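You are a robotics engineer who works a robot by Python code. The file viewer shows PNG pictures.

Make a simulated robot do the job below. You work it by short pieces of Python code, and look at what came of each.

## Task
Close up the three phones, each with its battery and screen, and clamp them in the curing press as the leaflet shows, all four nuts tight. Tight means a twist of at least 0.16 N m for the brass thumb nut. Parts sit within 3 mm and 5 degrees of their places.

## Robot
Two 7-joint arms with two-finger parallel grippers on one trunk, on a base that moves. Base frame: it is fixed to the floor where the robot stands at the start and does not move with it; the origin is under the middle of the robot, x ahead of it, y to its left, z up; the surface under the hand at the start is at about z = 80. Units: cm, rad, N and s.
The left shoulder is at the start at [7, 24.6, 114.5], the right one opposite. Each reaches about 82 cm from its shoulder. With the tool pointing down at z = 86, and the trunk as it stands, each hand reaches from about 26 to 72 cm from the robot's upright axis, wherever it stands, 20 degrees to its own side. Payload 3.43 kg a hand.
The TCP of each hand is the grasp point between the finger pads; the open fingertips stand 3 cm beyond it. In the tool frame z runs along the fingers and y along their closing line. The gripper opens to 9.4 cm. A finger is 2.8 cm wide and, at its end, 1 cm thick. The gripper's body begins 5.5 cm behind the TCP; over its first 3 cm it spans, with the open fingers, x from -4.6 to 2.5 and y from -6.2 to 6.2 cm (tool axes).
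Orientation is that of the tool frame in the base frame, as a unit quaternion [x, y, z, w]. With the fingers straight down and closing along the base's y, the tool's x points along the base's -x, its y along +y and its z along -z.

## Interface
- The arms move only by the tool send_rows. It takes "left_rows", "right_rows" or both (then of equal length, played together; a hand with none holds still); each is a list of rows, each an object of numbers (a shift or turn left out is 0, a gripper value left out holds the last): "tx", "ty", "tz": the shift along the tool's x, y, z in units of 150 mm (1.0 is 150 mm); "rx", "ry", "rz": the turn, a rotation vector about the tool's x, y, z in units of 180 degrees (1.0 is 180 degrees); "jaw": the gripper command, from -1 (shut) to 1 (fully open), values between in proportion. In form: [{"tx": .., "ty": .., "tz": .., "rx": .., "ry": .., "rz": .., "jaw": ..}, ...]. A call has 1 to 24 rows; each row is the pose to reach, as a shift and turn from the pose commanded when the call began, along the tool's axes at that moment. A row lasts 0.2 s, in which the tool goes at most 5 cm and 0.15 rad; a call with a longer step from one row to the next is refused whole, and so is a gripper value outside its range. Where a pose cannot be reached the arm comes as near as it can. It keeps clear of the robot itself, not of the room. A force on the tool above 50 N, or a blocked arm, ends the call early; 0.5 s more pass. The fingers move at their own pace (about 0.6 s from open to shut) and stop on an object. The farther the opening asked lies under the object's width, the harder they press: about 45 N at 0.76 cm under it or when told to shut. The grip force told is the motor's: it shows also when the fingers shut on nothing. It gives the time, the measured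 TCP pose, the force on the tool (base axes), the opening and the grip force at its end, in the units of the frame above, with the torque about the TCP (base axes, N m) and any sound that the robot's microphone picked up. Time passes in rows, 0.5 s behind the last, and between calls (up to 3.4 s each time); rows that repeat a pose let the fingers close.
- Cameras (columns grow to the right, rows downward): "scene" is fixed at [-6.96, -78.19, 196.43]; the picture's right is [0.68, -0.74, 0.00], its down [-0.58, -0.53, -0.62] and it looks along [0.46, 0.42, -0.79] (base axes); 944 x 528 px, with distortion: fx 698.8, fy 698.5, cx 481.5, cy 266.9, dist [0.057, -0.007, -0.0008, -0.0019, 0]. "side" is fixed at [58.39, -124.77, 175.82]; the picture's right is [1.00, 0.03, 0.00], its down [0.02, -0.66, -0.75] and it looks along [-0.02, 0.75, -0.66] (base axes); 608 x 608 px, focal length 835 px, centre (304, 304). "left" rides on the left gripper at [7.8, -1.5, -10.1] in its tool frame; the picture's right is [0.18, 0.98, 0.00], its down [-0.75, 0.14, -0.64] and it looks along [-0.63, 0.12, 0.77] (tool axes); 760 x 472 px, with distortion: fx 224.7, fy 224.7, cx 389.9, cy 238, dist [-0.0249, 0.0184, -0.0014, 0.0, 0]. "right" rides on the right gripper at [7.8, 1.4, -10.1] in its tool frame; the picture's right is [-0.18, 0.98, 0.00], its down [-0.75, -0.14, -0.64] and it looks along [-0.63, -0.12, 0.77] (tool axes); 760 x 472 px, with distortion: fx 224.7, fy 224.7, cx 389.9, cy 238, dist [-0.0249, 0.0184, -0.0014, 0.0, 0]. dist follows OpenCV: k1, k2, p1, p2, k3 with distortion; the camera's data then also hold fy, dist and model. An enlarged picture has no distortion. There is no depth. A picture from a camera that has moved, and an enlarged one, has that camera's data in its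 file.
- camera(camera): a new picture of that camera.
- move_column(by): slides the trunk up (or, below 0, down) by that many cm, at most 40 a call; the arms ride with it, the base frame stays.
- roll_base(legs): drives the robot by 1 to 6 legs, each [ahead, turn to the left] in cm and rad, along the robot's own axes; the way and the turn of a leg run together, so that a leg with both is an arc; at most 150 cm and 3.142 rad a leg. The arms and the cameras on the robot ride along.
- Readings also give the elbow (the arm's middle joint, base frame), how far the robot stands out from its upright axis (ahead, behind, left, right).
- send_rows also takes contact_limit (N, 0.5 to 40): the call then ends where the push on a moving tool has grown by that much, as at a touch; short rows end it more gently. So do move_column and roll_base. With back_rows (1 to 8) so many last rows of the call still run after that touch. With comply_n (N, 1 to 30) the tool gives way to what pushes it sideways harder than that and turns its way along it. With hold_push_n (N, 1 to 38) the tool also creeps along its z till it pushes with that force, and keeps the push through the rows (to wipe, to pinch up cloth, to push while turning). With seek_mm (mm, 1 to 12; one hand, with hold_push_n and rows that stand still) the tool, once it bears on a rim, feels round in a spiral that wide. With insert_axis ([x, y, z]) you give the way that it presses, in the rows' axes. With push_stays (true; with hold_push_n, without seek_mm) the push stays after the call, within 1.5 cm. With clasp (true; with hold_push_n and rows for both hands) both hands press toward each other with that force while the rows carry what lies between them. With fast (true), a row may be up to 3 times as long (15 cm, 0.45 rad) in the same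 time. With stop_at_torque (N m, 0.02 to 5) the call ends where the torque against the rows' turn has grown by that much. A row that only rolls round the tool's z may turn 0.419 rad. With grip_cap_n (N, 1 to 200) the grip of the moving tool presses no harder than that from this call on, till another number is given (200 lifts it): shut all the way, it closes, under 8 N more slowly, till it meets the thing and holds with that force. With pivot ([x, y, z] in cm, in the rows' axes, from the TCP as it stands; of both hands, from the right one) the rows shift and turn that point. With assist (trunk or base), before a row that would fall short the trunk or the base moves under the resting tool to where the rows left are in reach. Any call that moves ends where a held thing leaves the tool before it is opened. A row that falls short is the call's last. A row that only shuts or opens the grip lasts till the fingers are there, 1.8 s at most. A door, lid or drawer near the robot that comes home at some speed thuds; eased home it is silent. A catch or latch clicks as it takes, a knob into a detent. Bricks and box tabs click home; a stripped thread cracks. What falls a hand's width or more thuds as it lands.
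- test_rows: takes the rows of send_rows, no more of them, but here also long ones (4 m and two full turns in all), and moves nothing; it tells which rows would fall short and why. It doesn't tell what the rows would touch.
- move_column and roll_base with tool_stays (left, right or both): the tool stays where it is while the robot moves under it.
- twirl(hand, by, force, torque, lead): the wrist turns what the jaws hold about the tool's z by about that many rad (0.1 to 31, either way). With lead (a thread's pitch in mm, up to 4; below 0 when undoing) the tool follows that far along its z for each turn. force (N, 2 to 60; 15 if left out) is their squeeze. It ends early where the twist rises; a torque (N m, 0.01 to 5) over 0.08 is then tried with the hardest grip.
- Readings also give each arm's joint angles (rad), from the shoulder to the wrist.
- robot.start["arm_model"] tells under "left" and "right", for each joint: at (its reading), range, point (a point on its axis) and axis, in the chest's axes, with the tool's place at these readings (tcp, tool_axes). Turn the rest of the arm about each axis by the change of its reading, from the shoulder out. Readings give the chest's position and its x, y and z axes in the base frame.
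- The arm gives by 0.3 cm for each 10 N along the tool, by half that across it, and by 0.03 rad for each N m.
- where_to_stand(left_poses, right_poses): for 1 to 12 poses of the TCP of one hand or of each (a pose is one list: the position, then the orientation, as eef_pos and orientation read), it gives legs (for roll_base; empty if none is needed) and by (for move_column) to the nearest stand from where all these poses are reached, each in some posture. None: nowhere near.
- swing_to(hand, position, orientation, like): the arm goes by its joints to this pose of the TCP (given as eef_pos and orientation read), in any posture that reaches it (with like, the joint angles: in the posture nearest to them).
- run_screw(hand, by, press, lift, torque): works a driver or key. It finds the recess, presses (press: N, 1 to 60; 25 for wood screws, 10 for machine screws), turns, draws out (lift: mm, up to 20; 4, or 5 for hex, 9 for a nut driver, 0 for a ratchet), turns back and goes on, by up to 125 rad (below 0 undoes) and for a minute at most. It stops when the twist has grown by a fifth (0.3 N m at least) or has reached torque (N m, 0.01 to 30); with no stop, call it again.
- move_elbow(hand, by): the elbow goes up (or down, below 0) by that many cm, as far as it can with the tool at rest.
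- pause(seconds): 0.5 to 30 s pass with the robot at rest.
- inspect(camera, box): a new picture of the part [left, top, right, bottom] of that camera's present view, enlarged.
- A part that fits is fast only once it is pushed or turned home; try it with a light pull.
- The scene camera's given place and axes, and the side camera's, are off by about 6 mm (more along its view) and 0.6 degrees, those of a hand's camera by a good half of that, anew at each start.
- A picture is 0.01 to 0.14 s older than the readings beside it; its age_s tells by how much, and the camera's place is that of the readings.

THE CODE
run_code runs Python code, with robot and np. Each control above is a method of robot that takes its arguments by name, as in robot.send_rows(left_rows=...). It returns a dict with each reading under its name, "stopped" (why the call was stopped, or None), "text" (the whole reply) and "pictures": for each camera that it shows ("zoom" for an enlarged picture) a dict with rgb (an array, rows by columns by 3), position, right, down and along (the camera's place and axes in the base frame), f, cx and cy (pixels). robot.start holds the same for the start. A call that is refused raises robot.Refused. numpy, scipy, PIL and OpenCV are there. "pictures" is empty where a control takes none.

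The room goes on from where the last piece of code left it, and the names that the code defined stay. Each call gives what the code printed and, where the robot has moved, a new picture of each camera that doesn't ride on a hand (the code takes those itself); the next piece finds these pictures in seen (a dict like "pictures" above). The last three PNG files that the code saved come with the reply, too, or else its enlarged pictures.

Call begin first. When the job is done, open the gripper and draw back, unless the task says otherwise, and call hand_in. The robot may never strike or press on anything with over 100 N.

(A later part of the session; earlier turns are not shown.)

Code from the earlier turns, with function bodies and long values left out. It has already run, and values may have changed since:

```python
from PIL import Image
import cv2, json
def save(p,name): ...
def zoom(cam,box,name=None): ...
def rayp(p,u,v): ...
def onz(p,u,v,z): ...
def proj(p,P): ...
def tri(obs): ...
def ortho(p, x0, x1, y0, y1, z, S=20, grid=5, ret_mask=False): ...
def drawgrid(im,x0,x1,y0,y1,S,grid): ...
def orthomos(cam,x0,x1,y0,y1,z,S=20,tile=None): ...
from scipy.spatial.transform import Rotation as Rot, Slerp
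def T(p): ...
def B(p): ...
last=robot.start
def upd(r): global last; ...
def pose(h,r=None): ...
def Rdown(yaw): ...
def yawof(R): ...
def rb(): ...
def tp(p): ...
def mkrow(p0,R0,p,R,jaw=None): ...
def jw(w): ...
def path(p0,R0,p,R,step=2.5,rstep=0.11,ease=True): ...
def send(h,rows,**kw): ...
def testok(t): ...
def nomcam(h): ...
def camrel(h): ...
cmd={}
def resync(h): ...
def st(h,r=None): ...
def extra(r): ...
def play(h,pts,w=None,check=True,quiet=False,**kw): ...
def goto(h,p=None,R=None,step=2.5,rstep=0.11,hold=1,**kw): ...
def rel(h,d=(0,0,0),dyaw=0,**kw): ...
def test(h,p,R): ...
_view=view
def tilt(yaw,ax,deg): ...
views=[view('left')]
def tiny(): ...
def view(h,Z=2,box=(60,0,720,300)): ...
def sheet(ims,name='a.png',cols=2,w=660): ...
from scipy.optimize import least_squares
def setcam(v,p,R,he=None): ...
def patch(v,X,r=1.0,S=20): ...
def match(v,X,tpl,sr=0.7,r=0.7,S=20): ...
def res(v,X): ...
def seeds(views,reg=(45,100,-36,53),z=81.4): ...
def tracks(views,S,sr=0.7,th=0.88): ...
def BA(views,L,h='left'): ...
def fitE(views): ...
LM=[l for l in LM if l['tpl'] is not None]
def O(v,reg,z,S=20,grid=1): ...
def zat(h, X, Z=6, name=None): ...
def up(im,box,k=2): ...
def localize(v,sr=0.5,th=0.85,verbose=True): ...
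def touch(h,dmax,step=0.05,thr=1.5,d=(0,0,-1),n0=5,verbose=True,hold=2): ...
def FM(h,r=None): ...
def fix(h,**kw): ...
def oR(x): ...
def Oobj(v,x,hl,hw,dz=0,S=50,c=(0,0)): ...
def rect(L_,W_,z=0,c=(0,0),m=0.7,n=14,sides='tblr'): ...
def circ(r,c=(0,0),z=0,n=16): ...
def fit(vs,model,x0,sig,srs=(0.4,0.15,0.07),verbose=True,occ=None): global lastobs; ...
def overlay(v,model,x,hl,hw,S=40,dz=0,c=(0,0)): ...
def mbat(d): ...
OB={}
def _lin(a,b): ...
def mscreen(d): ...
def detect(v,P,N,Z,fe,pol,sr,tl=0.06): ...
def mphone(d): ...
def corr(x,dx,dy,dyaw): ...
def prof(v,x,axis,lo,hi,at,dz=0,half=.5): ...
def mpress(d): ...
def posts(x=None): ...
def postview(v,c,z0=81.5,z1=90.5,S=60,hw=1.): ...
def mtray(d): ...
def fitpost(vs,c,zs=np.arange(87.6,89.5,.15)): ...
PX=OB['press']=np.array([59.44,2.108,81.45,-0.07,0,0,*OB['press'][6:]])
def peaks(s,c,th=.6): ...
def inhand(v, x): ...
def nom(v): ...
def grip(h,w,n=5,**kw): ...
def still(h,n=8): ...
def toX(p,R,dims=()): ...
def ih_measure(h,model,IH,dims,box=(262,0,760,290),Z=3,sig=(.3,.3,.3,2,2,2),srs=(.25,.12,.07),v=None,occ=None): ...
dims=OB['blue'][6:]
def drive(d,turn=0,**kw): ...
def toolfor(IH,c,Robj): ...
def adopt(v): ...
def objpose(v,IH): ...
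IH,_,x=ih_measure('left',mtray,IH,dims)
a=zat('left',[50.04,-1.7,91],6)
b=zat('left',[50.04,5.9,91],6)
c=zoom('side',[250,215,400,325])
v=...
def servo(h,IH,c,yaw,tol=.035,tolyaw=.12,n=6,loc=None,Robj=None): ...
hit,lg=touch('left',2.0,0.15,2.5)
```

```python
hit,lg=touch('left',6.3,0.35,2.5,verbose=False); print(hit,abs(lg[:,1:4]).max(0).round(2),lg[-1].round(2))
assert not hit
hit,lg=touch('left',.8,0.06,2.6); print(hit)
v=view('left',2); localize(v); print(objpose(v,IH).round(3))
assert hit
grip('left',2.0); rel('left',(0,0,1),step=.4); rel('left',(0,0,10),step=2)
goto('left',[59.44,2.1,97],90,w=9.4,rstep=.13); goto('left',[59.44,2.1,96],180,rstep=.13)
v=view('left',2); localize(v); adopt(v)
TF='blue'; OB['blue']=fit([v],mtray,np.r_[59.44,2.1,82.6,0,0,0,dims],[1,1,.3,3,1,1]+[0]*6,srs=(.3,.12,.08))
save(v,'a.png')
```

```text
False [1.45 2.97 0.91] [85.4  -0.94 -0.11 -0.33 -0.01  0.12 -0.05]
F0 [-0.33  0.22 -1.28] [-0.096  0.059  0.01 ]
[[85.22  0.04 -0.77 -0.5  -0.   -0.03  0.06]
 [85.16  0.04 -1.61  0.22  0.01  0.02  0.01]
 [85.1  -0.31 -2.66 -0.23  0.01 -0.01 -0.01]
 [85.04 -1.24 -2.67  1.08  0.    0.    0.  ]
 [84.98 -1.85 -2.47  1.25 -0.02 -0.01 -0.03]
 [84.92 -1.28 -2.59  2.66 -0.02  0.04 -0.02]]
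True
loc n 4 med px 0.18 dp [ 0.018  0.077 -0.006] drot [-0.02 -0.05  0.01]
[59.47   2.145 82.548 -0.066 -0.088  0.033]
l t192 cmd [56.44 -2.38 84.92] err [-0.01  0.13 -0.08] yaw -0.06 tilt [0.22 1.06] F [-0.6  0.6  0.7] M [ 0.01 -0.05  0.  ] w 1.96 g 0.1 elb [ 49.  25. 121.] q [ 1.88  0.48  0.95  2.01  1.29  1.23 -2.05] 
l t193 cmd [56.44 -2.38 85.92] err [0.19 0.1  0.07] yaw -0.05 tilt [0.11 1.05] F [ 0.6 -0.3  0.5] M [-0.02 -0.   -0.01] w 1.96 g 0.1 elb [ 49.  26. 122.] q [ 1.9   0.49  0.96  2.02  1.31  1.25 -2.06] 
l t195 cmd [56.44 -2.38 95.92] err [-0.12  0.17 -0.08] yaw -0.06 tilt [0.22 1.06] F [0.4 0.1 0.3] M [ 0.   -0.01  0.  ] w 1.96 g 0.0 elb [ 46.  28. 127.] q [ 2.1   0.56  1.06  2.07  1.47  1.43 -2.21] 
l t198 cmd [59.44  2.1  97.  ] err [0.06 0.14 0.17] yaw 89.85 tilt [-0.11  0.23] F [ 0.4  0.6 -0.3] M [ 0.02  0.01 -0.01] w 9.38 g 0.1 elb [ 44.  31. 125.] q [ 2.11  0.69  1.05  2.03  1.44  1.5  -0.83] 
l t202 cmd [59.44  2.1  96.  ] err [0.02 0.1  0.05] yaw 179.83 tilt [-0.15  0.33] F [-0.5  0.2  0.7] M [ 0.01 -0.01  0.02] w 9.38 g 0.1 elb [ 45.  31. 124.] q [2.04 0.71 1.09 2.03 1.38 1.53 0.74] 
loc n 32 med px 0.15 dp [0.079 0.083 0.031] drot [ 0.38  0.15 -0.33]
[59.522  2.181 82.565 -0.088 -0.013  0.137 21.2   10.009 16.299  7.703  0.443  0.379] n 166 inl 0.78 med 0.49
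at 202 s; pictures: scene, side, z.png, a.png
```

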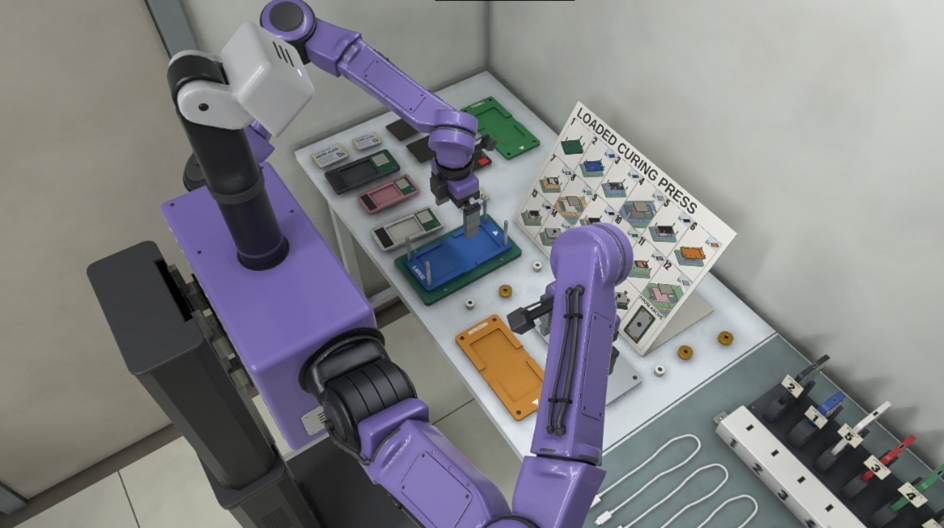

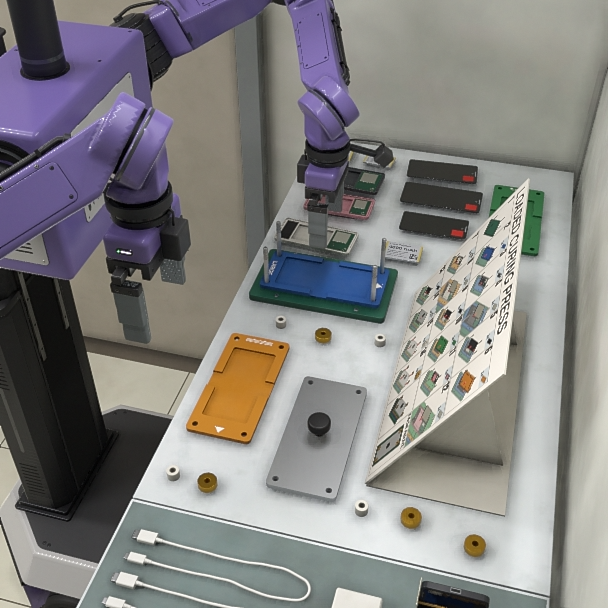

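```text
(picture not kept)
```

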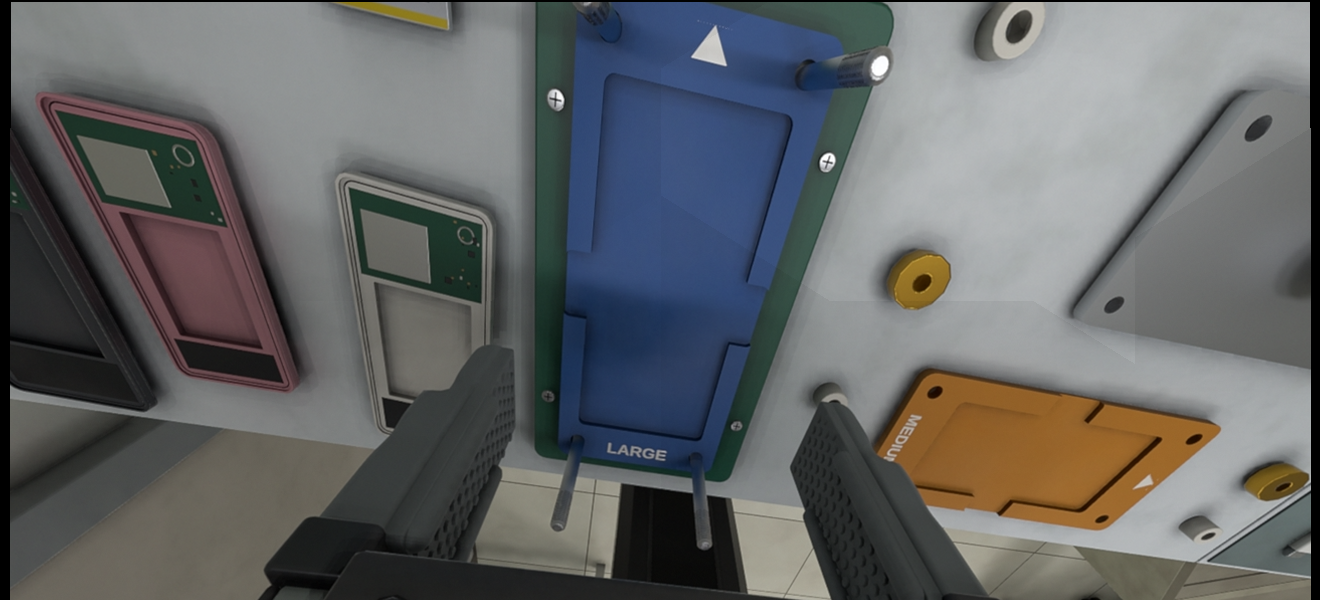

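```python
LM0=list(LM)
def occ_hand(v,P,w=None):
    # mask of points hidden by fingers / gripper body (tool frame ray test)
    w=last[v['hand']+'_gripper_width'] if 'w' not in v else v['w']
    o=v['tR'].T@(v['position']-v['tp']); Q=(P-v['tp'])@v['tR']; m=np.zeros(len(P),bool)
    for z in np.arange(-5.5,3.01,.25):
        t=(z-o[2])/(Q[:,2]-o[2]); S_=o+(Q-o)*t[:,None]; th=1.15 if z>1.2 else 2.0 if z>-3 else 2.4
        m|=(t<1.01)&(abs(S_[:,0])<1.55)&(abs(S_[:,1])>w/2-.2)&(abs(S_[:,1])<w/2+th)
        if z==-5.5: m|=(S_[:,0]<2.7)&(abs(S_[:,1])<6.4)
    return m
def view(h,Z=2,box=(60,0,720,300)):
    q=_view(h,Z,box); q['cmd']=(cmd[h][0].copy(),cmd[h][1].copy()); q['w']=last[h+'_gripper_width']; nom(q); tiny(); return q
def anchor(v,extra_pts=(),th=.85):
    out=[]
    for l in LM0:
        if res(v,l['X'])<9 or occ_hand(v,l['X'][None])[0]: continue
        m=match(v,l['X'],l['tpl'],.25)
        if m and m[1]>th:
            X=onz(v,*m[0],l['X'][2]); t=patch(v,X,.7)
            if t is not None: out.append(dict(X=X,tpl=t))
    for X in extra_pts:
        t=patch(v,np.array(X),.7)
        if t is not None: out.append(dict(X=np.array(X),tpl=t))
    return out
def showLM(v,L_,name='a.png',w=1320):
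    im=v['rgb'].copy()
    for l in L_: cv2.circle(im,tuple(proj(v,l['X'])[0].astype(int)),5,(255,0,0),1)
    sheet([im],name,1,w)
def mtray2(d):
    M=mtray(d); return M[:3]+M[7:]
screws=[np.array(PX[:3])+oR(PX)@[a*7.017,b*5.915,0.2] for a in (1,-1) for b in (1,-1)]
goto('left',[59.44,2.11,86.6],180,step=1.5,hold=3)
vr=view('left',2); localize(vr); adopt(vr)
TF='blue'; OB['blue']=fit([vr],mtray2,OB['blue'],[1,1,.03,3,.1,.1]+[0]*6,srs=(.2,.12,.08),occ=occ_hand)
def traypts(x):
    R=oR(x); pw=x[9]/2; pl=x[8]/2
    return [x[:3]+R@[a,b,0] for a,b in [(1.5,5),(1.5,-5),(-1.5,5),(-1.5,-5),(9.1,.6),(9.1,-.6)]]
LMp=anchor(vr,screws+traypts(OB['blue'])); print(len(LMp)); showLM(vr,LMp)
Image.fromarray(overlay(vr,mtray2,OB['blue'],11,7,40).transpose(1,0,2)).save('b.png')
goto('left',[59.44,2.11,97],180,step=2)
```

```text
l t204 cmd [59.44  2.11 86.6 ] err [ 0.18  0.06 -0.08] yaw -179.83 tilt [0.21 0.14] F [-0.4  0.2  0.5] M [-0.04  0.    0.  ] w 9.38 g 0.0 elb [ 47.  30. 120.] q [1.85 0.66 1.01 1.99 1.24 1.33 0.89] 
loc n 19 med px 0.17 dp [ 0.05  -0.018 -0.111] drot [ 0.25 -0.24  0.2 ]
[59.519  2.166 82.548 -0.089 -0.012  0.02  21.2   10.009 16.299  7.703  0.443  0.379] n 103 inl 0.87 med 0.42
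24
l t206 cmd [59.44  2.11 97.  ] err [-0.18  0.1   0.03] yaw -179.94 tilt [ 0.04 -0.34] F [-0.4  0.9 -0.2] M [-0.01 -0.02  0.03] w 9.38 g 0.0 elb [ 45.  31. 124.] q [2.06 0.72 1.1  2.04 1.4  1.54 0.74]
at 206 s; pictures: scene, side, z.png, a.png, b.png
```

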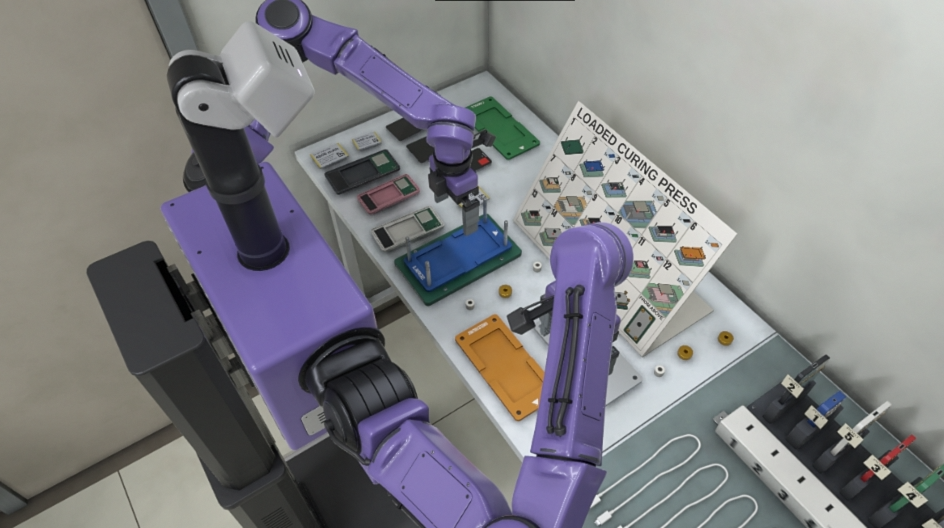

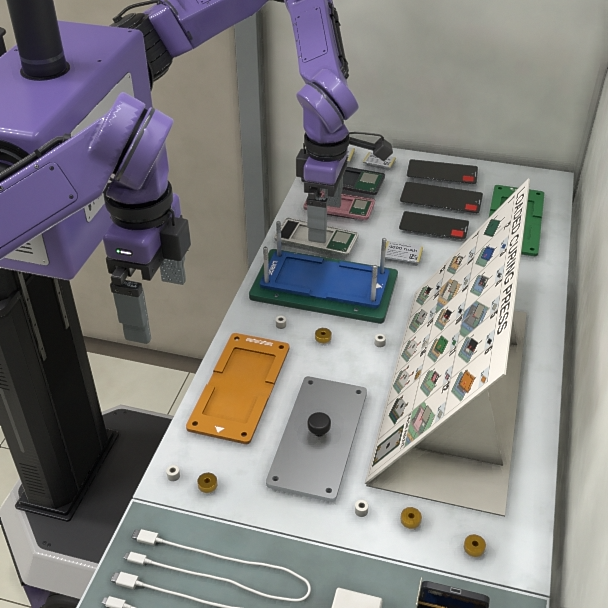

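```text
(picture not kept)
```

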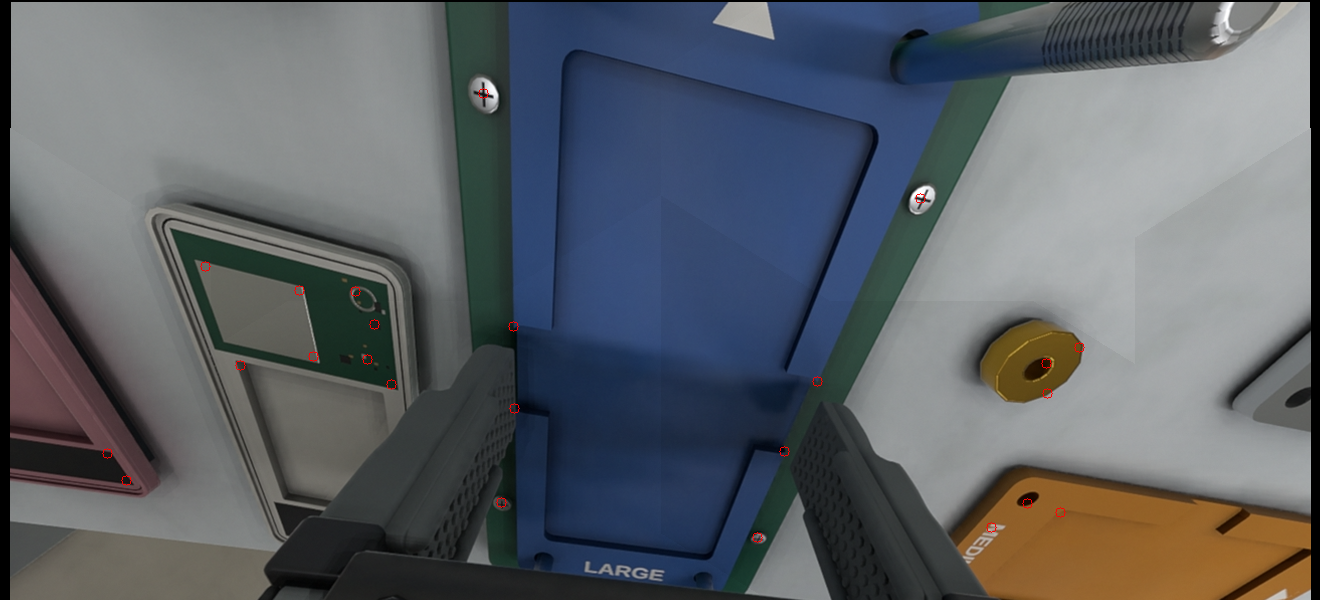

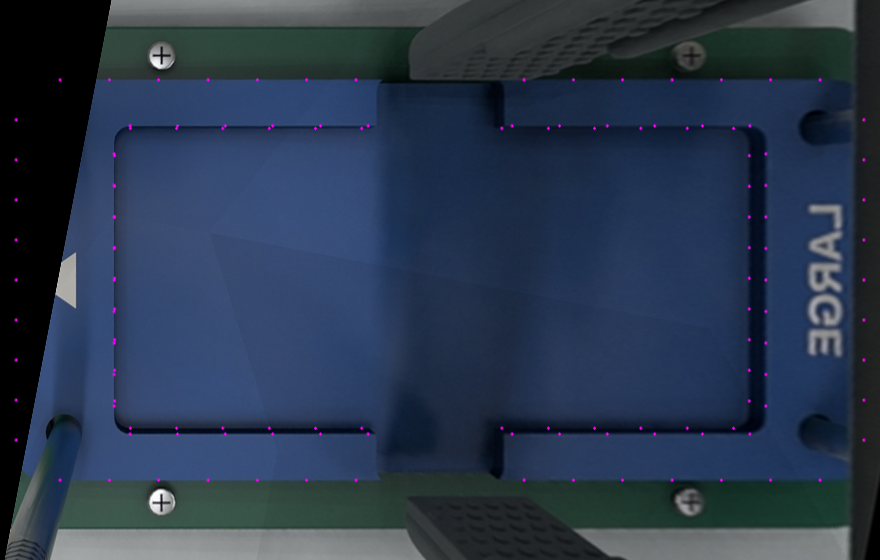

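```python
BOX=(240,0,620,236)
def approach(h,model,X,off,ztip,w,yawoff=180,hover=2.0,tol=.04,travel=97,n=4):
    # off: grip point in object frame (x,y); ztip: fingertip height relative to the model plane
    X=np.array(X,float); nd=len(X)-6
    def tgt(x,dz): return x[:3]+oR(x)@[off[0],off[1],0]+[0,0,ztip+3+dz]
    p=tgt(X,hover)
    if travel: goto(h,[p[0],p[1],travel],X[3]+yawoff,w=w,quiet=True)
    goto(h,p,X[3]+yawoff,step=1.8,hold=2,w=w,quiet=True)
    for k,dz in enumerate([hover*.35]+[0]*n):
        v=view(h,2,BOX); x=fit([v],model,X,[1,1,.3,3,.3,.3]+[0]*nd,srs=(.3,.12,.07),occ=occ_hand,verbose=(k==0))
        e=tgt(x,0)-cmd[h][0]; ey=(x[3]+yawoff-yawof(cmd[h][1])+180)%360-180; print('  off',e.round(3),'yaw %.2f'%ey,'z %.2f'%x[2])
        if k>1 and abs(e[:2]).max()<tol and abs(e[2])<.04 and abs(ey)<.3: break
        if k==n: break
        X=x; g=1 if k<2 else .7
        goto(h,cmd[h][0]+(tgt(x,dz)-cmd[h][0])*g,x[3]+yawoff,step=.6,hold=3,quiet=True)
    st(h); return v,x
v,x=approach('left',mphone,OB['black'],(0,0),-.36,8.4)
sheet([v['rgb'],overlay(v,mphone,x,9,6,40).transpose(1,0,2)],w=760); rb()
```

```text
[54.9   35.965 81.48  -3.269  0.082 -0.18  15.671  7.02   4.267  6.622  5.397  7.66   5.549 -0.79   2.687  6.442 -6.202] n 79 inl 0.87 med 0.36
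  off [ 0.035 -0.019 -1.883] yaw 0.10 z 81.48
  off [ 0.022 -0.061 -0.667] yaw 0.10 z 81.51
  off [-0.053 -0.017  0.043] yaw 0.07 z 81.56
  off [ 0.008  0.053 -0.021] yaw 0.08 z 81.52
  off [-0.053 -0.034 -0.003] yaw 0.09 z 81.52
l t216 cmd [54.89 35.93 84.17] err [ 0.09 -0.   -0.25] yaw 176.59 tilt [ 0.04 -0.46] F [ 0.5 -0.2  0.3] M [0.02 0.   0.  ] w 8.39 g 0.1 elb [ 23.  43. 110.] q [ 2.38  1.74  0.5   1.95  0.87  1.64 -0.25] 
robot [16.45 -9.86] hd -0.0 chest z 114.61 [49.1, 27.2, 59.9, 59.9]
at 216 s; pictures: scene, side, z.png, a.png
```

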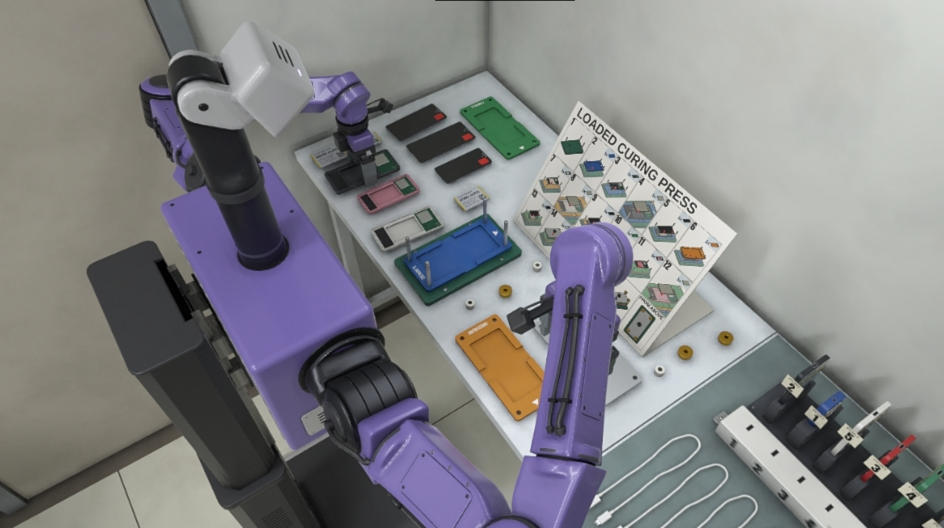

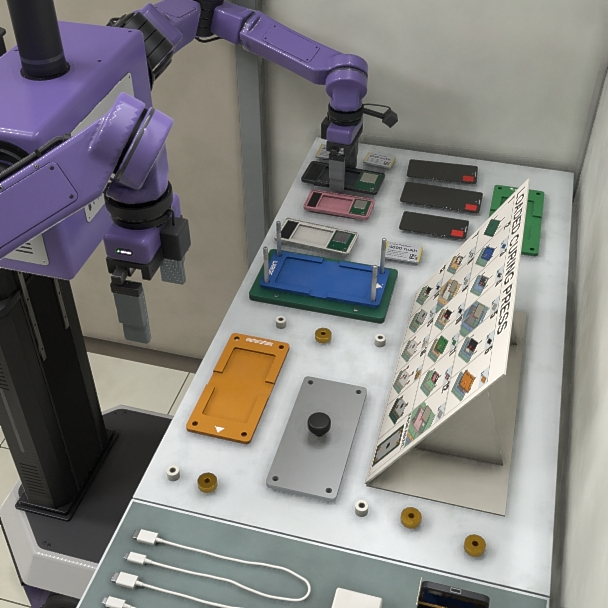

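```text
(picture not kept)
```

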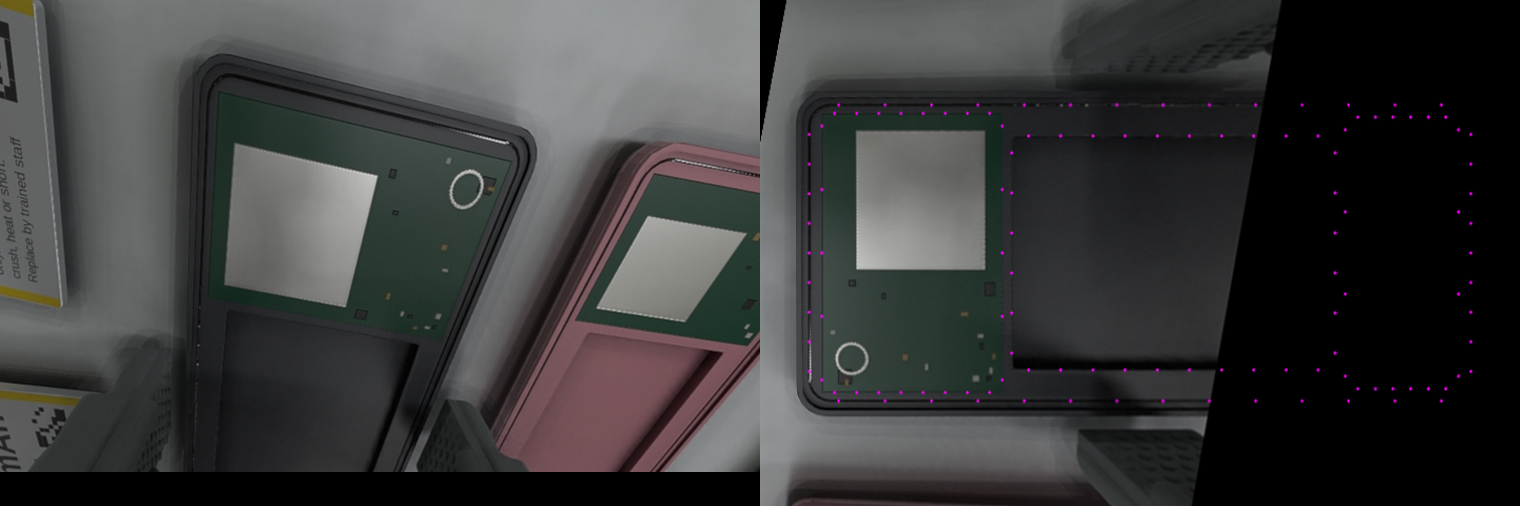

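```python
Cr=Rot.from_matrix(np.array([v_['tR'].T@v_['rd']['C'] for v_ in views])); RN={'left':Cr.mean().as_matrix()}
TN={'left':np.mean([v_['tR'].T@(v_['rd']['position']-v_['tp']) for v_ in views],0)}
print('cam rot noise',np.degrees((Cr*Cr.mean().inv()).as_rotvec()).std(0),'tool',np.degrees(Rot.from_matrix(np.array([v_['tR'].T@v_['tool_R'] for v_ in views])).as_rotvec()).std(0),TN)
def view(h,Z=2,box=(60,0,720,300)):
    q=_view(h,Z,box); q['w']=last[h+'_gripper_width']; C=np.stack([q['right'],q['down'],q['along']],1)
    q['rd']=dict(position=q['position'].copy(),C=C)
    R=Rot.from_matrix(np.array([q['tool_R'],C@RN[h].T])).mean().as_matrix()
    q['cmd0']=(cmd[h][0].copy(),cmd[h][1].copy()); q['cmd']=(cmd[h][0].copy(),R); nom(q); tiny(); return q
BOX=(240,0,620,300)
v=view('left',2,BOX); x=fit([v],mphone,x,[1,1,.3,3,.1,.1]+[0]*11,srs=(.15,.07),occ=occ_hand); print(np.degrees(v['tR'][:2,2]))
IH=inhand(v,x); dims=x[6:]
grip('left',0,n=8,grip_cap_n=15)
rel('left',(0,0,1.5),step=.4,quiet=True); print(still('left'))
def ih_measure(h,model,IH,dims,box=None,Z=2,sig=(.3,.3,.3,2,.3,.3),srs=(.2,.1,.06),v=None):
    v=v or view(h,Z,box or BOX); p,R=v['tp'],v['tR']
    x=fit([v],model,toX(p+R@IH[0],R@IH[1],dims),list(sig)+[0]*len(dims),srs=srs,occ=occ_hand,verbose=False)
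    I=inhand(v,x); print('  inhand',I[0].round(3),'change deg',np.degrees(Rot.from_matrix(I[1]@IH[1].T).as_rotvec()).round(2),'n',sum(o[2].sum() for o in lastobs)); return I,v,x
print(IH[0]); IH,v,x=ih_measure('left',mphone,IH,dims)
rel('left',(0,0,11),step=2); save(v,'a.png')
```

```text
cam rot noise [0.06162587 0.05559025 0.07232656] tool [0.03961237 0.05045488 0.05982795] {'left': array([  7.7408986 ,  -1.49918037, -10.05820677])}
[54.837 35.885 81.527 -3.387  0.048 -0.092 15.671  7.02   4.267  6.622  5.397  7.66   5.549 -0.79   2.687  6.442 -6.202] n 105 inl 0.90 med 0.34
[-0.00113577 -0.327767  ]
l t219 cmd [54.89 35.93 84.17] err [ 0.08  0.02 -0.26] yaw 176.82 tilt [-0.08 -0.35] F [ 0.8  0.2 -0.5] M [ 0.06 -0.01  0.04] w 7.58 g 13.1 elb [ 23.  43. 110.] q [ 2.38  1.74  0.51  1.95  0.87  1.64 -0.25] 
(array([-0.01439261,  0.01711294, -0.74      ]), array([0.00738925, 0.01205815, 0.01      ]))
[-0.05079706  0.03316124  2.64193171]
  inhand [-0.025  0.007  2.64 ] change deg [-0.16 -0.02  0.18] n 105
l t224 cmd [54.89 35.93 96.67] err [ 0.08  0.14 -0.18] yaw 176.95 tilt [ 0.15 -0.33] F [-1.2  1.1 -0.5] M [0.03 0.02 0.02] w 7.58 g 13.2 elb [ 23.  43. 111.] q [ 2.37  1.77  0.88  2.02  0.76  2.13 -0.49]
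at 224 s; pictures: scene, side, z.png, a.png
```

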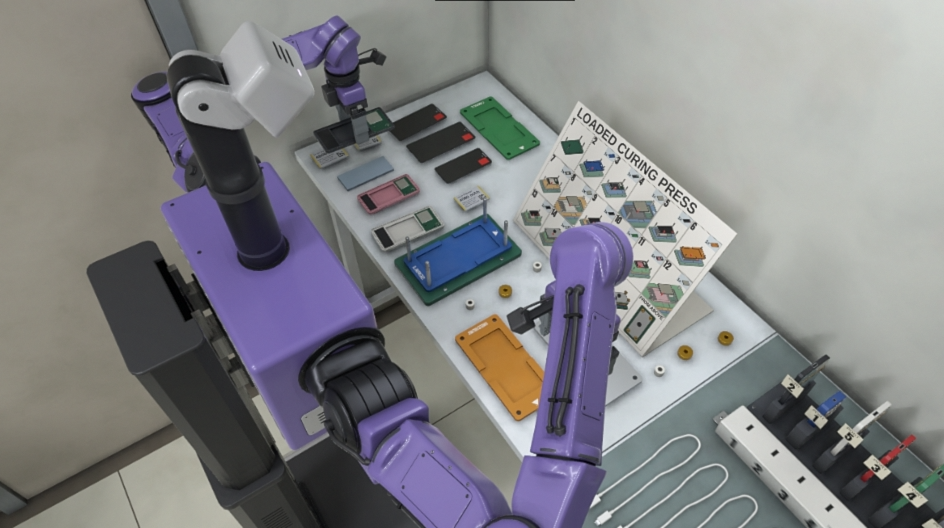

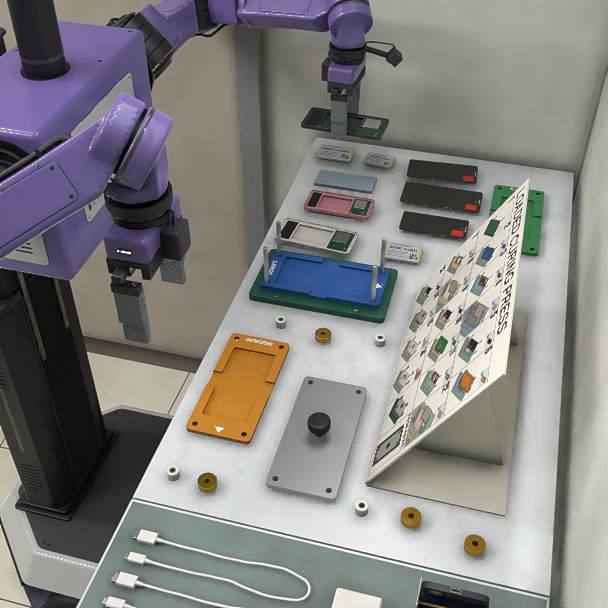

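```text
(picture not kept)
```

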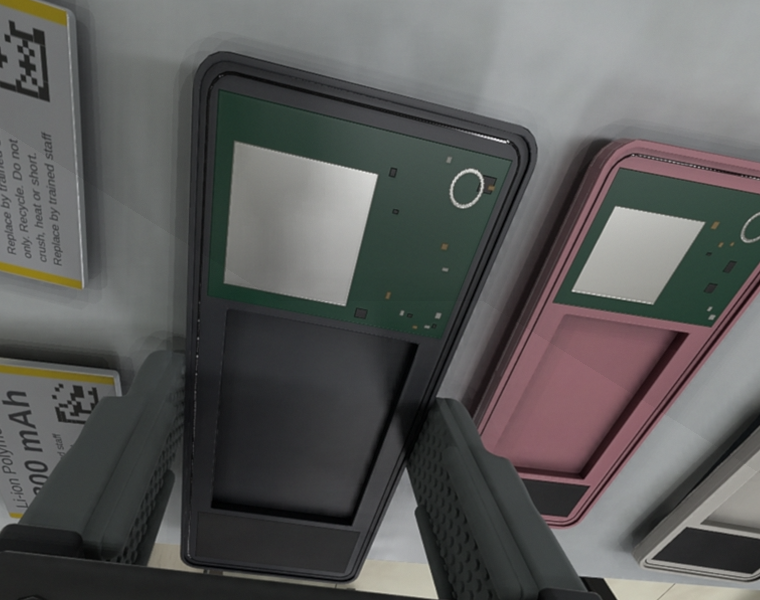

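```python
def localize(v,sr=0.5,th=0.85,verbose=True,L_=None):
    ob=[]
    for l in (LM if L_ is None else L_):
        if res(v,l['X'])<7: continue
        m=match(v,l['X'],l['tpl'],sr)
        if m and m[1]>th: ob.append((l['X'],m[0]))
    if len(ob)<3: print('few landmarks',len(ob)); return None
    Xs=np.array([o[0] for o in ob]);uv=np.array([o[1] for o in ob]); p0,R0=v['cmd']; sc_=v['f']/450
    def fun(x):
        setcam(v,p0+x[:3],Rot.from_rotvec(x[3:]).as_matrix()@R0)
        return np.concatenate([((proj(v,Xs)-uv)/(0.3*sc_)).ravel(),x[:3]/0.2,x[3:]/0.001])
    s=least_squares(fun,np.zeros(6),loss='soft_l1',x_scale=[.1]*3+[.003]*3)
    s=least_squares(fun,s.x,loss='cauchy',f_scale=1.5,x_scale=[.1]*3+[.003]*3); e=fun(s.x); v['nlm']=len(ob); v['med']=np.median(abs(e[:-6]))*.3*sc_
    if verbose: print('loc n',len(ob),'med px %.2f'%v['med'],'dp',s.x[:3].round(3),'drot',np.degrees(s.x[3:]).round(2))
    return s.x
def servo(h,IH,c,yaw,L_=None,tol=.03,tolyaw=.12,tolz=.08,n=6,box=(60,0,720,300),post=None):
    c=np.array(c,float)
    for i in range(n+1):
        v=view(h,2,box); assert localize(v,verbose=False,L_=L_) is not None
        cc,yy=(c,yaw) if post is None else post(v)
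        x=objpose(v,IH); e=x[:3]-cc; ey=(x[3]-yy+180)%360-180; print('  err',e.round(3),'yaw %.2f'%ey,'tilt',x[4:6].round(2),'lm',v['nlm'],'%.2f'%v['med'])
        adopt(v)
        if (abs(e[:2]).max()<tol and abs(ey)<tolyaw and abs(e[2])<tolz and abs(x[4:6]).max()<.25) or i==n: return v
        p,R=toolfor(IH,cc,yy); p0,R0=cmd[h]; d=p-p0
        k=np.where(abs(d)>.12,1,.55); rv=Rot.from_matrix(R@R0.T).as_rotvec(); rv*=np.where(abs(rv)>.004,1,.6)
        R=Rot.from_rotvec(rv).as_matrix()@R0; pc=x[:3]+(cc-x[:3])*k
        goto(h,pc-R@IH[0],R,step=.5,hold=3,quiet=True,check=False)
TB=OB['blue']
goto('left',*toolfor(IH,[TB[0],TB[1],94],TB[3]),quiet=True)
goto('left',*toolfor(IH,[TB[0],TB[1],84.0],TB[3]),step=1.5,hold=2)
IH,v,x=ih_measure('left',mphone,IH,dims)
v=servo('left',IH,[TB[0],TB[1],83.3],TB[3],LMp); save(v,'a.png')
```

```text
l t231 cmd [59.55  2.18 86.64] err [-0.03  0.07  0.1 ] yaw -179.83 tilt [-0.26 -0.72] F [-0.4 -0.1 -0.9] M [ 0.01  0.01 -0.01] w 7.58 g 13.9 elb [ 47.  30. 120.] q [1.87 0.66 0.99 1.99 1.28 1.31 0.88] 
  inhand [-0.016  0.004  2.635] change deg [-0.01  0.    0.03] n 105
  err [-0.078 -0.023  0.774] yaw -0.01 tilt [-0.38  0.2 ] lm 19 0.06
  err [ 0.039  0.048 -0.017] yaw -0.02 tilt [ 0.04 -0.07] lm 20 0.06
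  err [ 0.002 -0.042 -0.065] yaw -0.01 tilt [ 0.04 -0.06] lm 20 0.06
  err [ 0.016 -0.046 -0.003] yaw -0.01 tilt [ 0.04 -0.05] lm 20 0.05
  err [-0.044  0.009  0.058] yaw 0.00 tilt [ 0.04 -0.07] lm 20 0.09
  err [-0.034  0.009  0.017] yaw -0.00 tilt [ 0.04 -0.06] lm 20 0.09
  err [-0.034  0.008  0.019] yaw -0.01 tilt [ 0.04 -0.06] lm 20 0.07
at 236 s; pictures: scene, side, z.png, a.png
```

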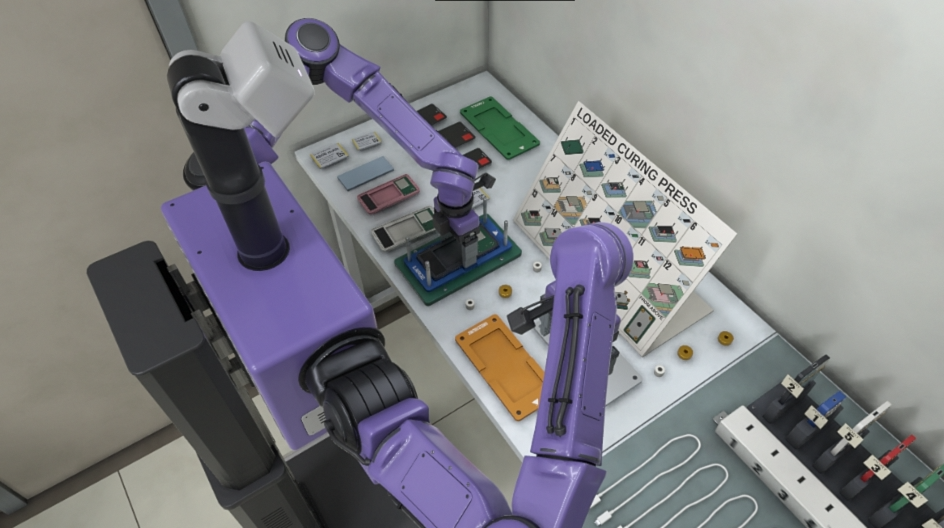

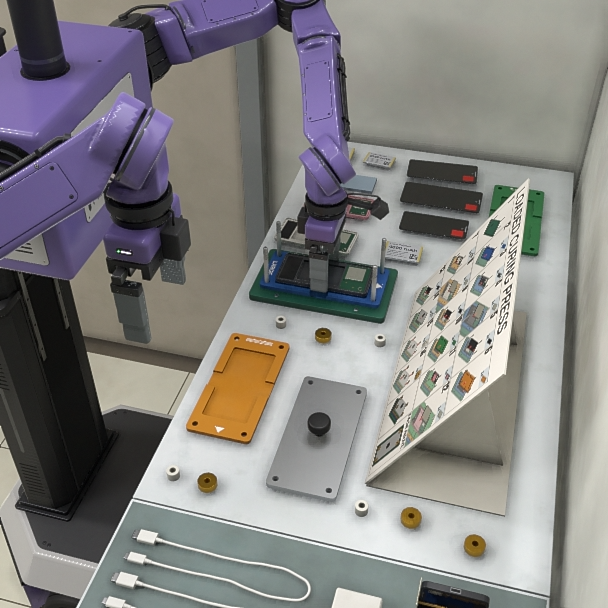

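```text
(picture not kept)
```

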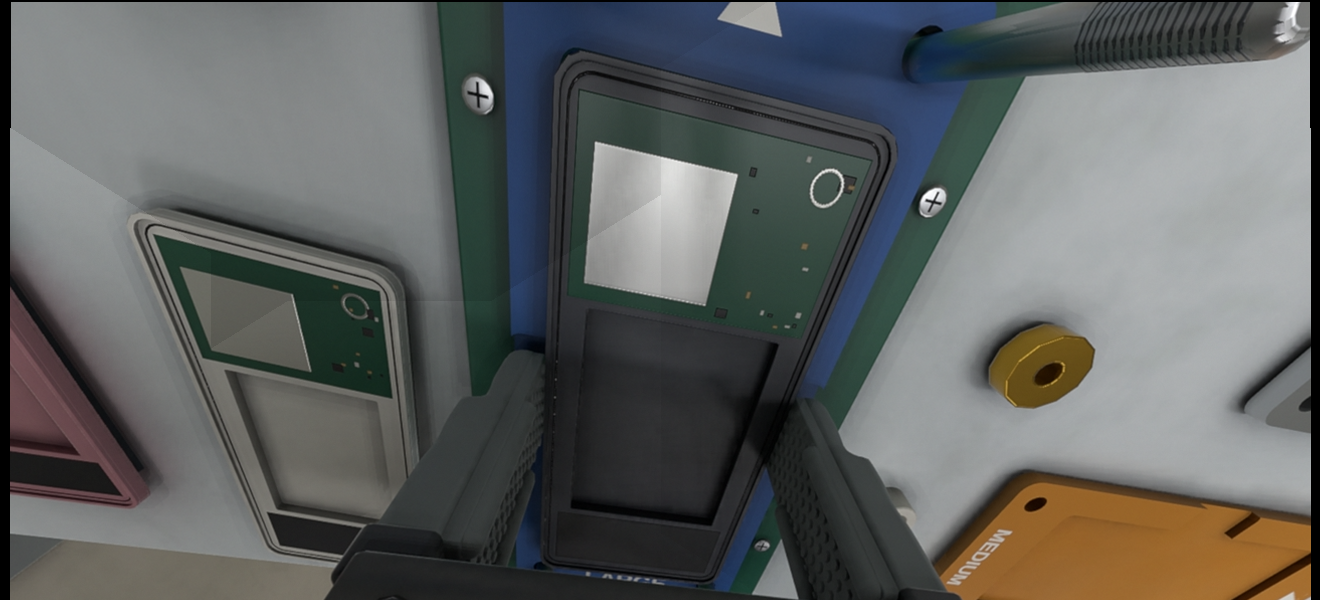

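```python
hit,lg=touch('left',.85,0.06,2.0); print(hit)
v=view('left',2); localize(v,L_=LMp); IH,v,x=ih_measure('left',mphone,IH,dims,v=v); print((x[:6]-TB[:6]).round(3))
```

```text
F0 [-0.02  0.11 -0.88] [ 0.019  0.005 -0.02 ]
[[85.47 -0.58 -0.06  0.02 -0.02 -0.01  0.01]
 [85.41 -0.48  0.07  0.49 -0.02  0.03  0.01]
 [85.35 -0.85 -0.2   0.3   0.    0.03  0.  ]
 [85.29 -0.88 -0.26  0.51  0.   -0.01  0.04]
 [85.23 -0.3   0.08  1.93 -0.04 -0.01  0.02]
 [85.17  0.14 -0.05  2.85 -0.03 -0.02  0.05]]
True
loc n 19 med px 0.09 dp [0.053 0.008 0.115] drot [0.06 0.   0.01]
  inhand [-0.016  0.002  2.63 ] change deg [-0.01 -0.02 -0.  ] n 105
[ 0.021  0.015  0.111 -0.013 -0.011 -0.088]
at 247 s; pictures: scene, side, z.png
```

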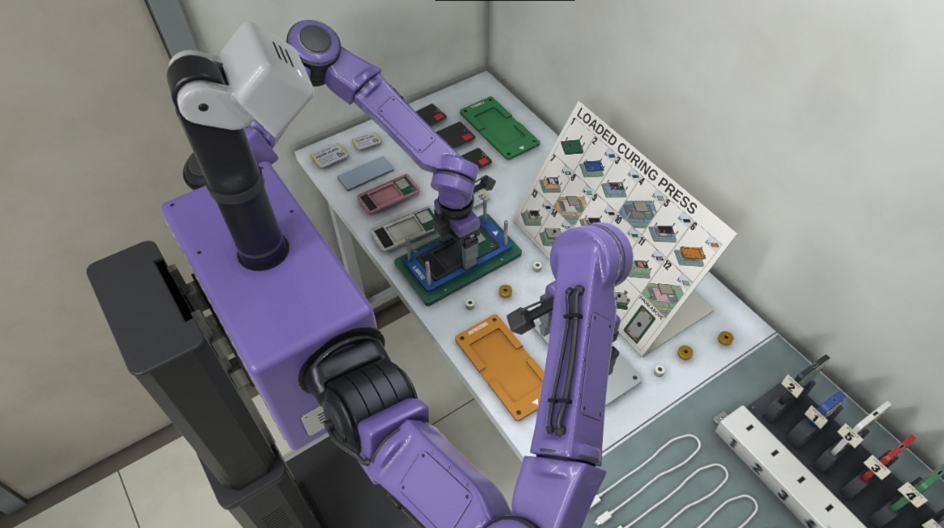

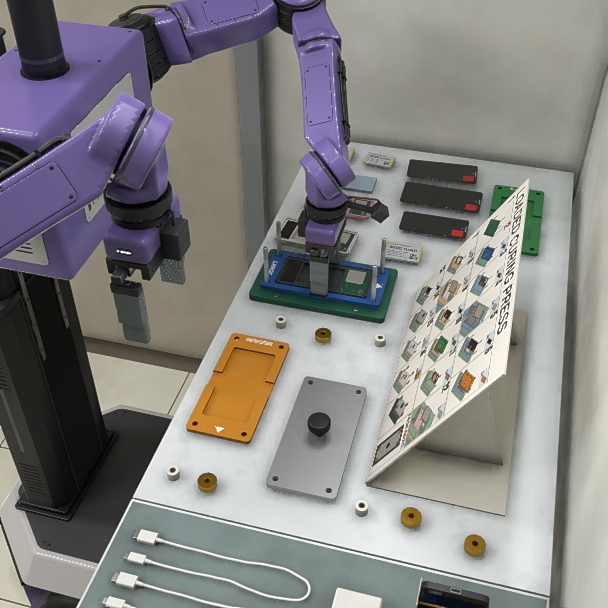

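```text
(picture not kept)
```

```python
rel('left',(0,0,.08),quiet=True); grip('left',8.4,quiet=True); rel('left',(0,0,1.0),step=.4,hold=3,quiet=True)
vr=view('left',2); localize(vr,L_=LMp); adopt(vr)
PH=fit([vr],mphone,x,[1,1,.3,3,.2,.2]+[0]*11,srs=(.15,.07),occ=occ_hand)
goto('left',[PH[0]-3.2,PH[1],86.3],180,quiet=True); goto('left',[PH[0]-3.2,PH[1],85.75],180,hold=3)
hit,lg=touch('left',.6,0.04,1.8)
v=view('left',2); localize(v,L_=LMp); print('tip depth',v['tp'][2]-TB[2])
TF='blue'; fit([v],mtray2,TB,[1,1,.3,3,.1,.1]+[0]*6,srs=(.1,.07),occ=occ_hand); fit([v],mphone,PH,[1,1,.3,3,.2,.2]+[0]*11,srs=(.15,.07),occ=occ_hand)
adopt(v); rel('left',(0,0,1),quiet=True); goto('left',[57,2.1,97],180,step=2)
save(vr,'a.png')
```

```text
loc n 21 med px 0.07 dp [ 0.09  -0.001  0.01 ] drot [ 0.1  -0.01 -0.03]
[59.544  2.177 82.661 -0.102 -0.041 -0.063 15.671  7.02   4.267  6.622  5.397  7.66   5.549 -0.79   2.687  6.442 -6.202] n 115 inl 0.95 med 0.31
l t252 cmd [56.34  2.18 85.75] err [-0.05  0.09  0.01] yaw -179.83 tilt [ 0.04 -0.34] F [-0.2 -0.5 -0.1] M [ 0.01  0.   -0.01] w 8.38 g 0.0 elb [ 47.  31. 120.] q [1.87 0.69 0.96 2.1  1.21 1.29 0.98] 
F0 [ 0.06 -0.16 -0.14] [ 0.017  0.014 -0.01 ]
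[[85.51  0.28  0.55  0.36 -0.02 -0.01  0.02]
 [85.47  0.06 -0.08  0.13 -0.02  0.01 -0.02]
 [85.43 -0.07 -0.05  0.39  0.02  0.   -0.01]
 [85.39  0.14  0.3   1.1   0.06 -0.02  0.01]
 [85.35 -0.14  0.36  1.57  0.06  0.01 -0.01]
 [85.31  0.29  0.44  2.34  0.14  0.    0.01]]
loc n 14 med px 0.19 dp [-0.027 -0.007  0.07 ] drot [ 0.05 -0.    0.02]
tip depth 2.8323837403233227
[59.555  2.208 82.627 -0.08  -0.013  0.058 21.2   10.009 16.299  7.703  0.443  0.379] n 70 inl 0.61 med 0.85
[59.547  2.175 82.644 -0.096  0.082 -0.037 15.671  7.02   4.267  6.622  5.397  7.66   5.549 -0.79   2.687  6.442 -6.202] n 101 inl 0.94 med 0.32
l t264 cmd [57.   2.1 97. ] err [-0.11  0.07 -0.02] yaw -179.83 tilt [-0.07 -0.36] F [-0.  -0.7 -0.1] M [ 0.02 -0.01 -0.02] w 8.38 g 0.0 elb [ 44.  32. 125.] q [2.1  0.74 1.07 2.13 1.4  1.51 0.81]
at 264 s; pictures: scene, side, z.png, a.png
```

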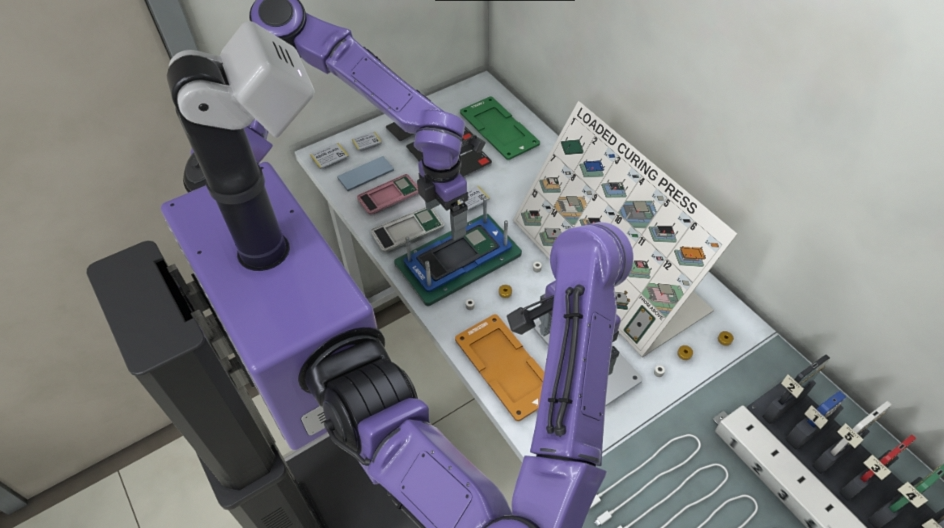

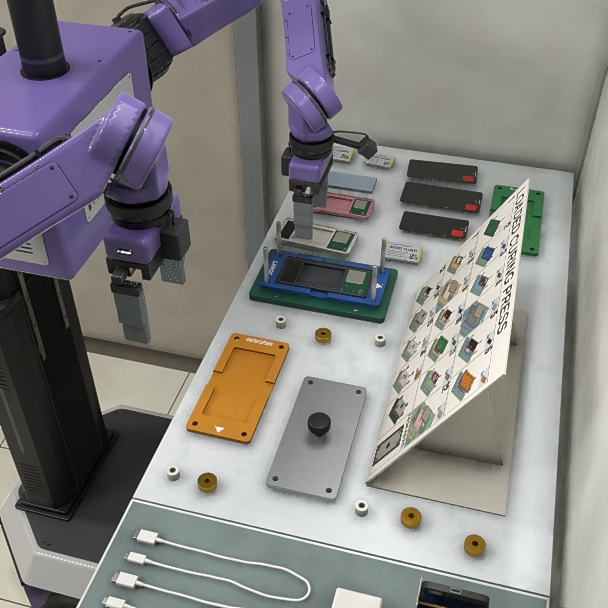

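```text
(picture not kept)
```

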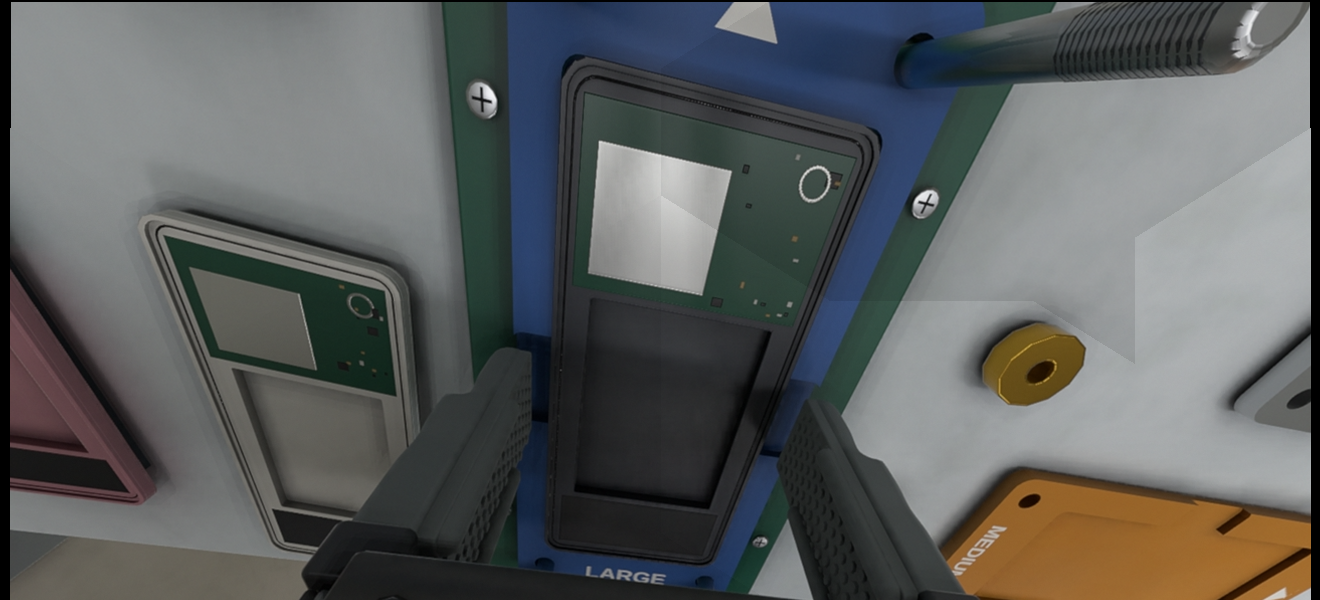

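```python
TIP=2.85
def phonepts(x):
    d=x[6:]; R=oR(x)
    return [x[:3]+R@[d[4]+a*d[2]/2,b*d[3]/2,0] for a in (1,-1) for b in (1,-1)]
def approach(h,model,X,off,ztip,w,yawoff=180,hover=2.0,tol=.05,travel=97,n=4,tz=.03):
    X=np.array(X,float); nd=len(X)-6
    def tgt(x,dz): return x[:3]+oR(x)@[off[0],off[1],0]+[0,0,ztip+TIP+dz]
    p=tgt(X,hover)
    if travel: goto(h,[p[0],p[1],travel],X[3]+yawoff,w=w,quiet=True)
    goto(h,p,X[3]+yawoff,step=1.8,hold=2,w=w,quiet=True)
    for k,dz in enumerate([hover*.3]+[0]*n):
        v=view(h,2,BOX); X[4:6]=0; x=fit([v],model,X,[1,1,.3,3,.03,.03]+[0]*nd,srs=(.3,.12,.07),occ=occ_hand,verbose=(k==0)); adopt(v)
        e=tgt(x,0)-cmd[h][0]; ey=(x[3]+yawoff-yawof(cmd[h][1])+180)%360-180; print('  off',e.round(3),'yaw %.2f'%ey,'z %.2f'%x[2],'tilt',np.degrees(v['tR'][:2,2]).round(2))
        if k>1 and abs(e[:2]).max()<tol and abs(e[2])<tz and abs(ey)<.3: break
        if k==n: break
        X=x; g=1 if k<2 else .6
        goto(h,cmd[h][0]+(tgt(x,dz)-cmd[h][0])*g,x[3]+yawoff,step=.6,hold=3,quiet=True)
    st(h); return v,x
LMp=anchor(vr,screws+traypts(TB)+phonepts(PH)); print(len(LMp))
goto('left',[55,25,97],180,quiet=True)
v,x=approach('left',mbat,OB['b48'],(0,0),-.27,6.2,travel=94)
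sheet([v['rgb'],overlay(v,mbat,x,5,5,60)],w=600); rb()
```

```text
31
[50.878 45.107 81.392 -0.093 -0.003 -0.016  7.397  5.28   0.274] n 52 inl 1.00 med 0.39
  off [-0.059 -0.132 -1.845] yaw -0.00 z 81.39 tilt [-0.2  -0.08]
  off [-0.027 -0.053 -0.578] yaw 0.02 z 81.41 tilt [-0.11 -0.07]
  off [0.056 0.038 0.028] yaw -0.01 z 81.44 tilt [-0.12 -0.09]
  off [ 0.03  -0.042  0.037] yaw 0.03 z 81.47 tilt [0.61 0.08]
  off [ 0.014 -0.003 -0.038] yaw 0.01 z 81.41 tilt [-0.16 -0.06]
l t276 cmd [50.9  45.05 84.03] err [ 0.1   0.07 -0.01] yaw 179.95 tilt [-0.21 -0.14] F [ 0.2 -0.1  0.3] M [-0.01 -0.   -0.04] w 6.15 g 0.1 elb [ 18.  41. 105.] q [ 2.37  2.    0.69  1.82  0.66  1.85 -0.62] 
robot [16.45 -9.86] hd -0.0 chest z 114.61 [45.1, 27.2, 61.6, 59.9]
at 276 s; pictures: scene, side, z.png, a.png
```

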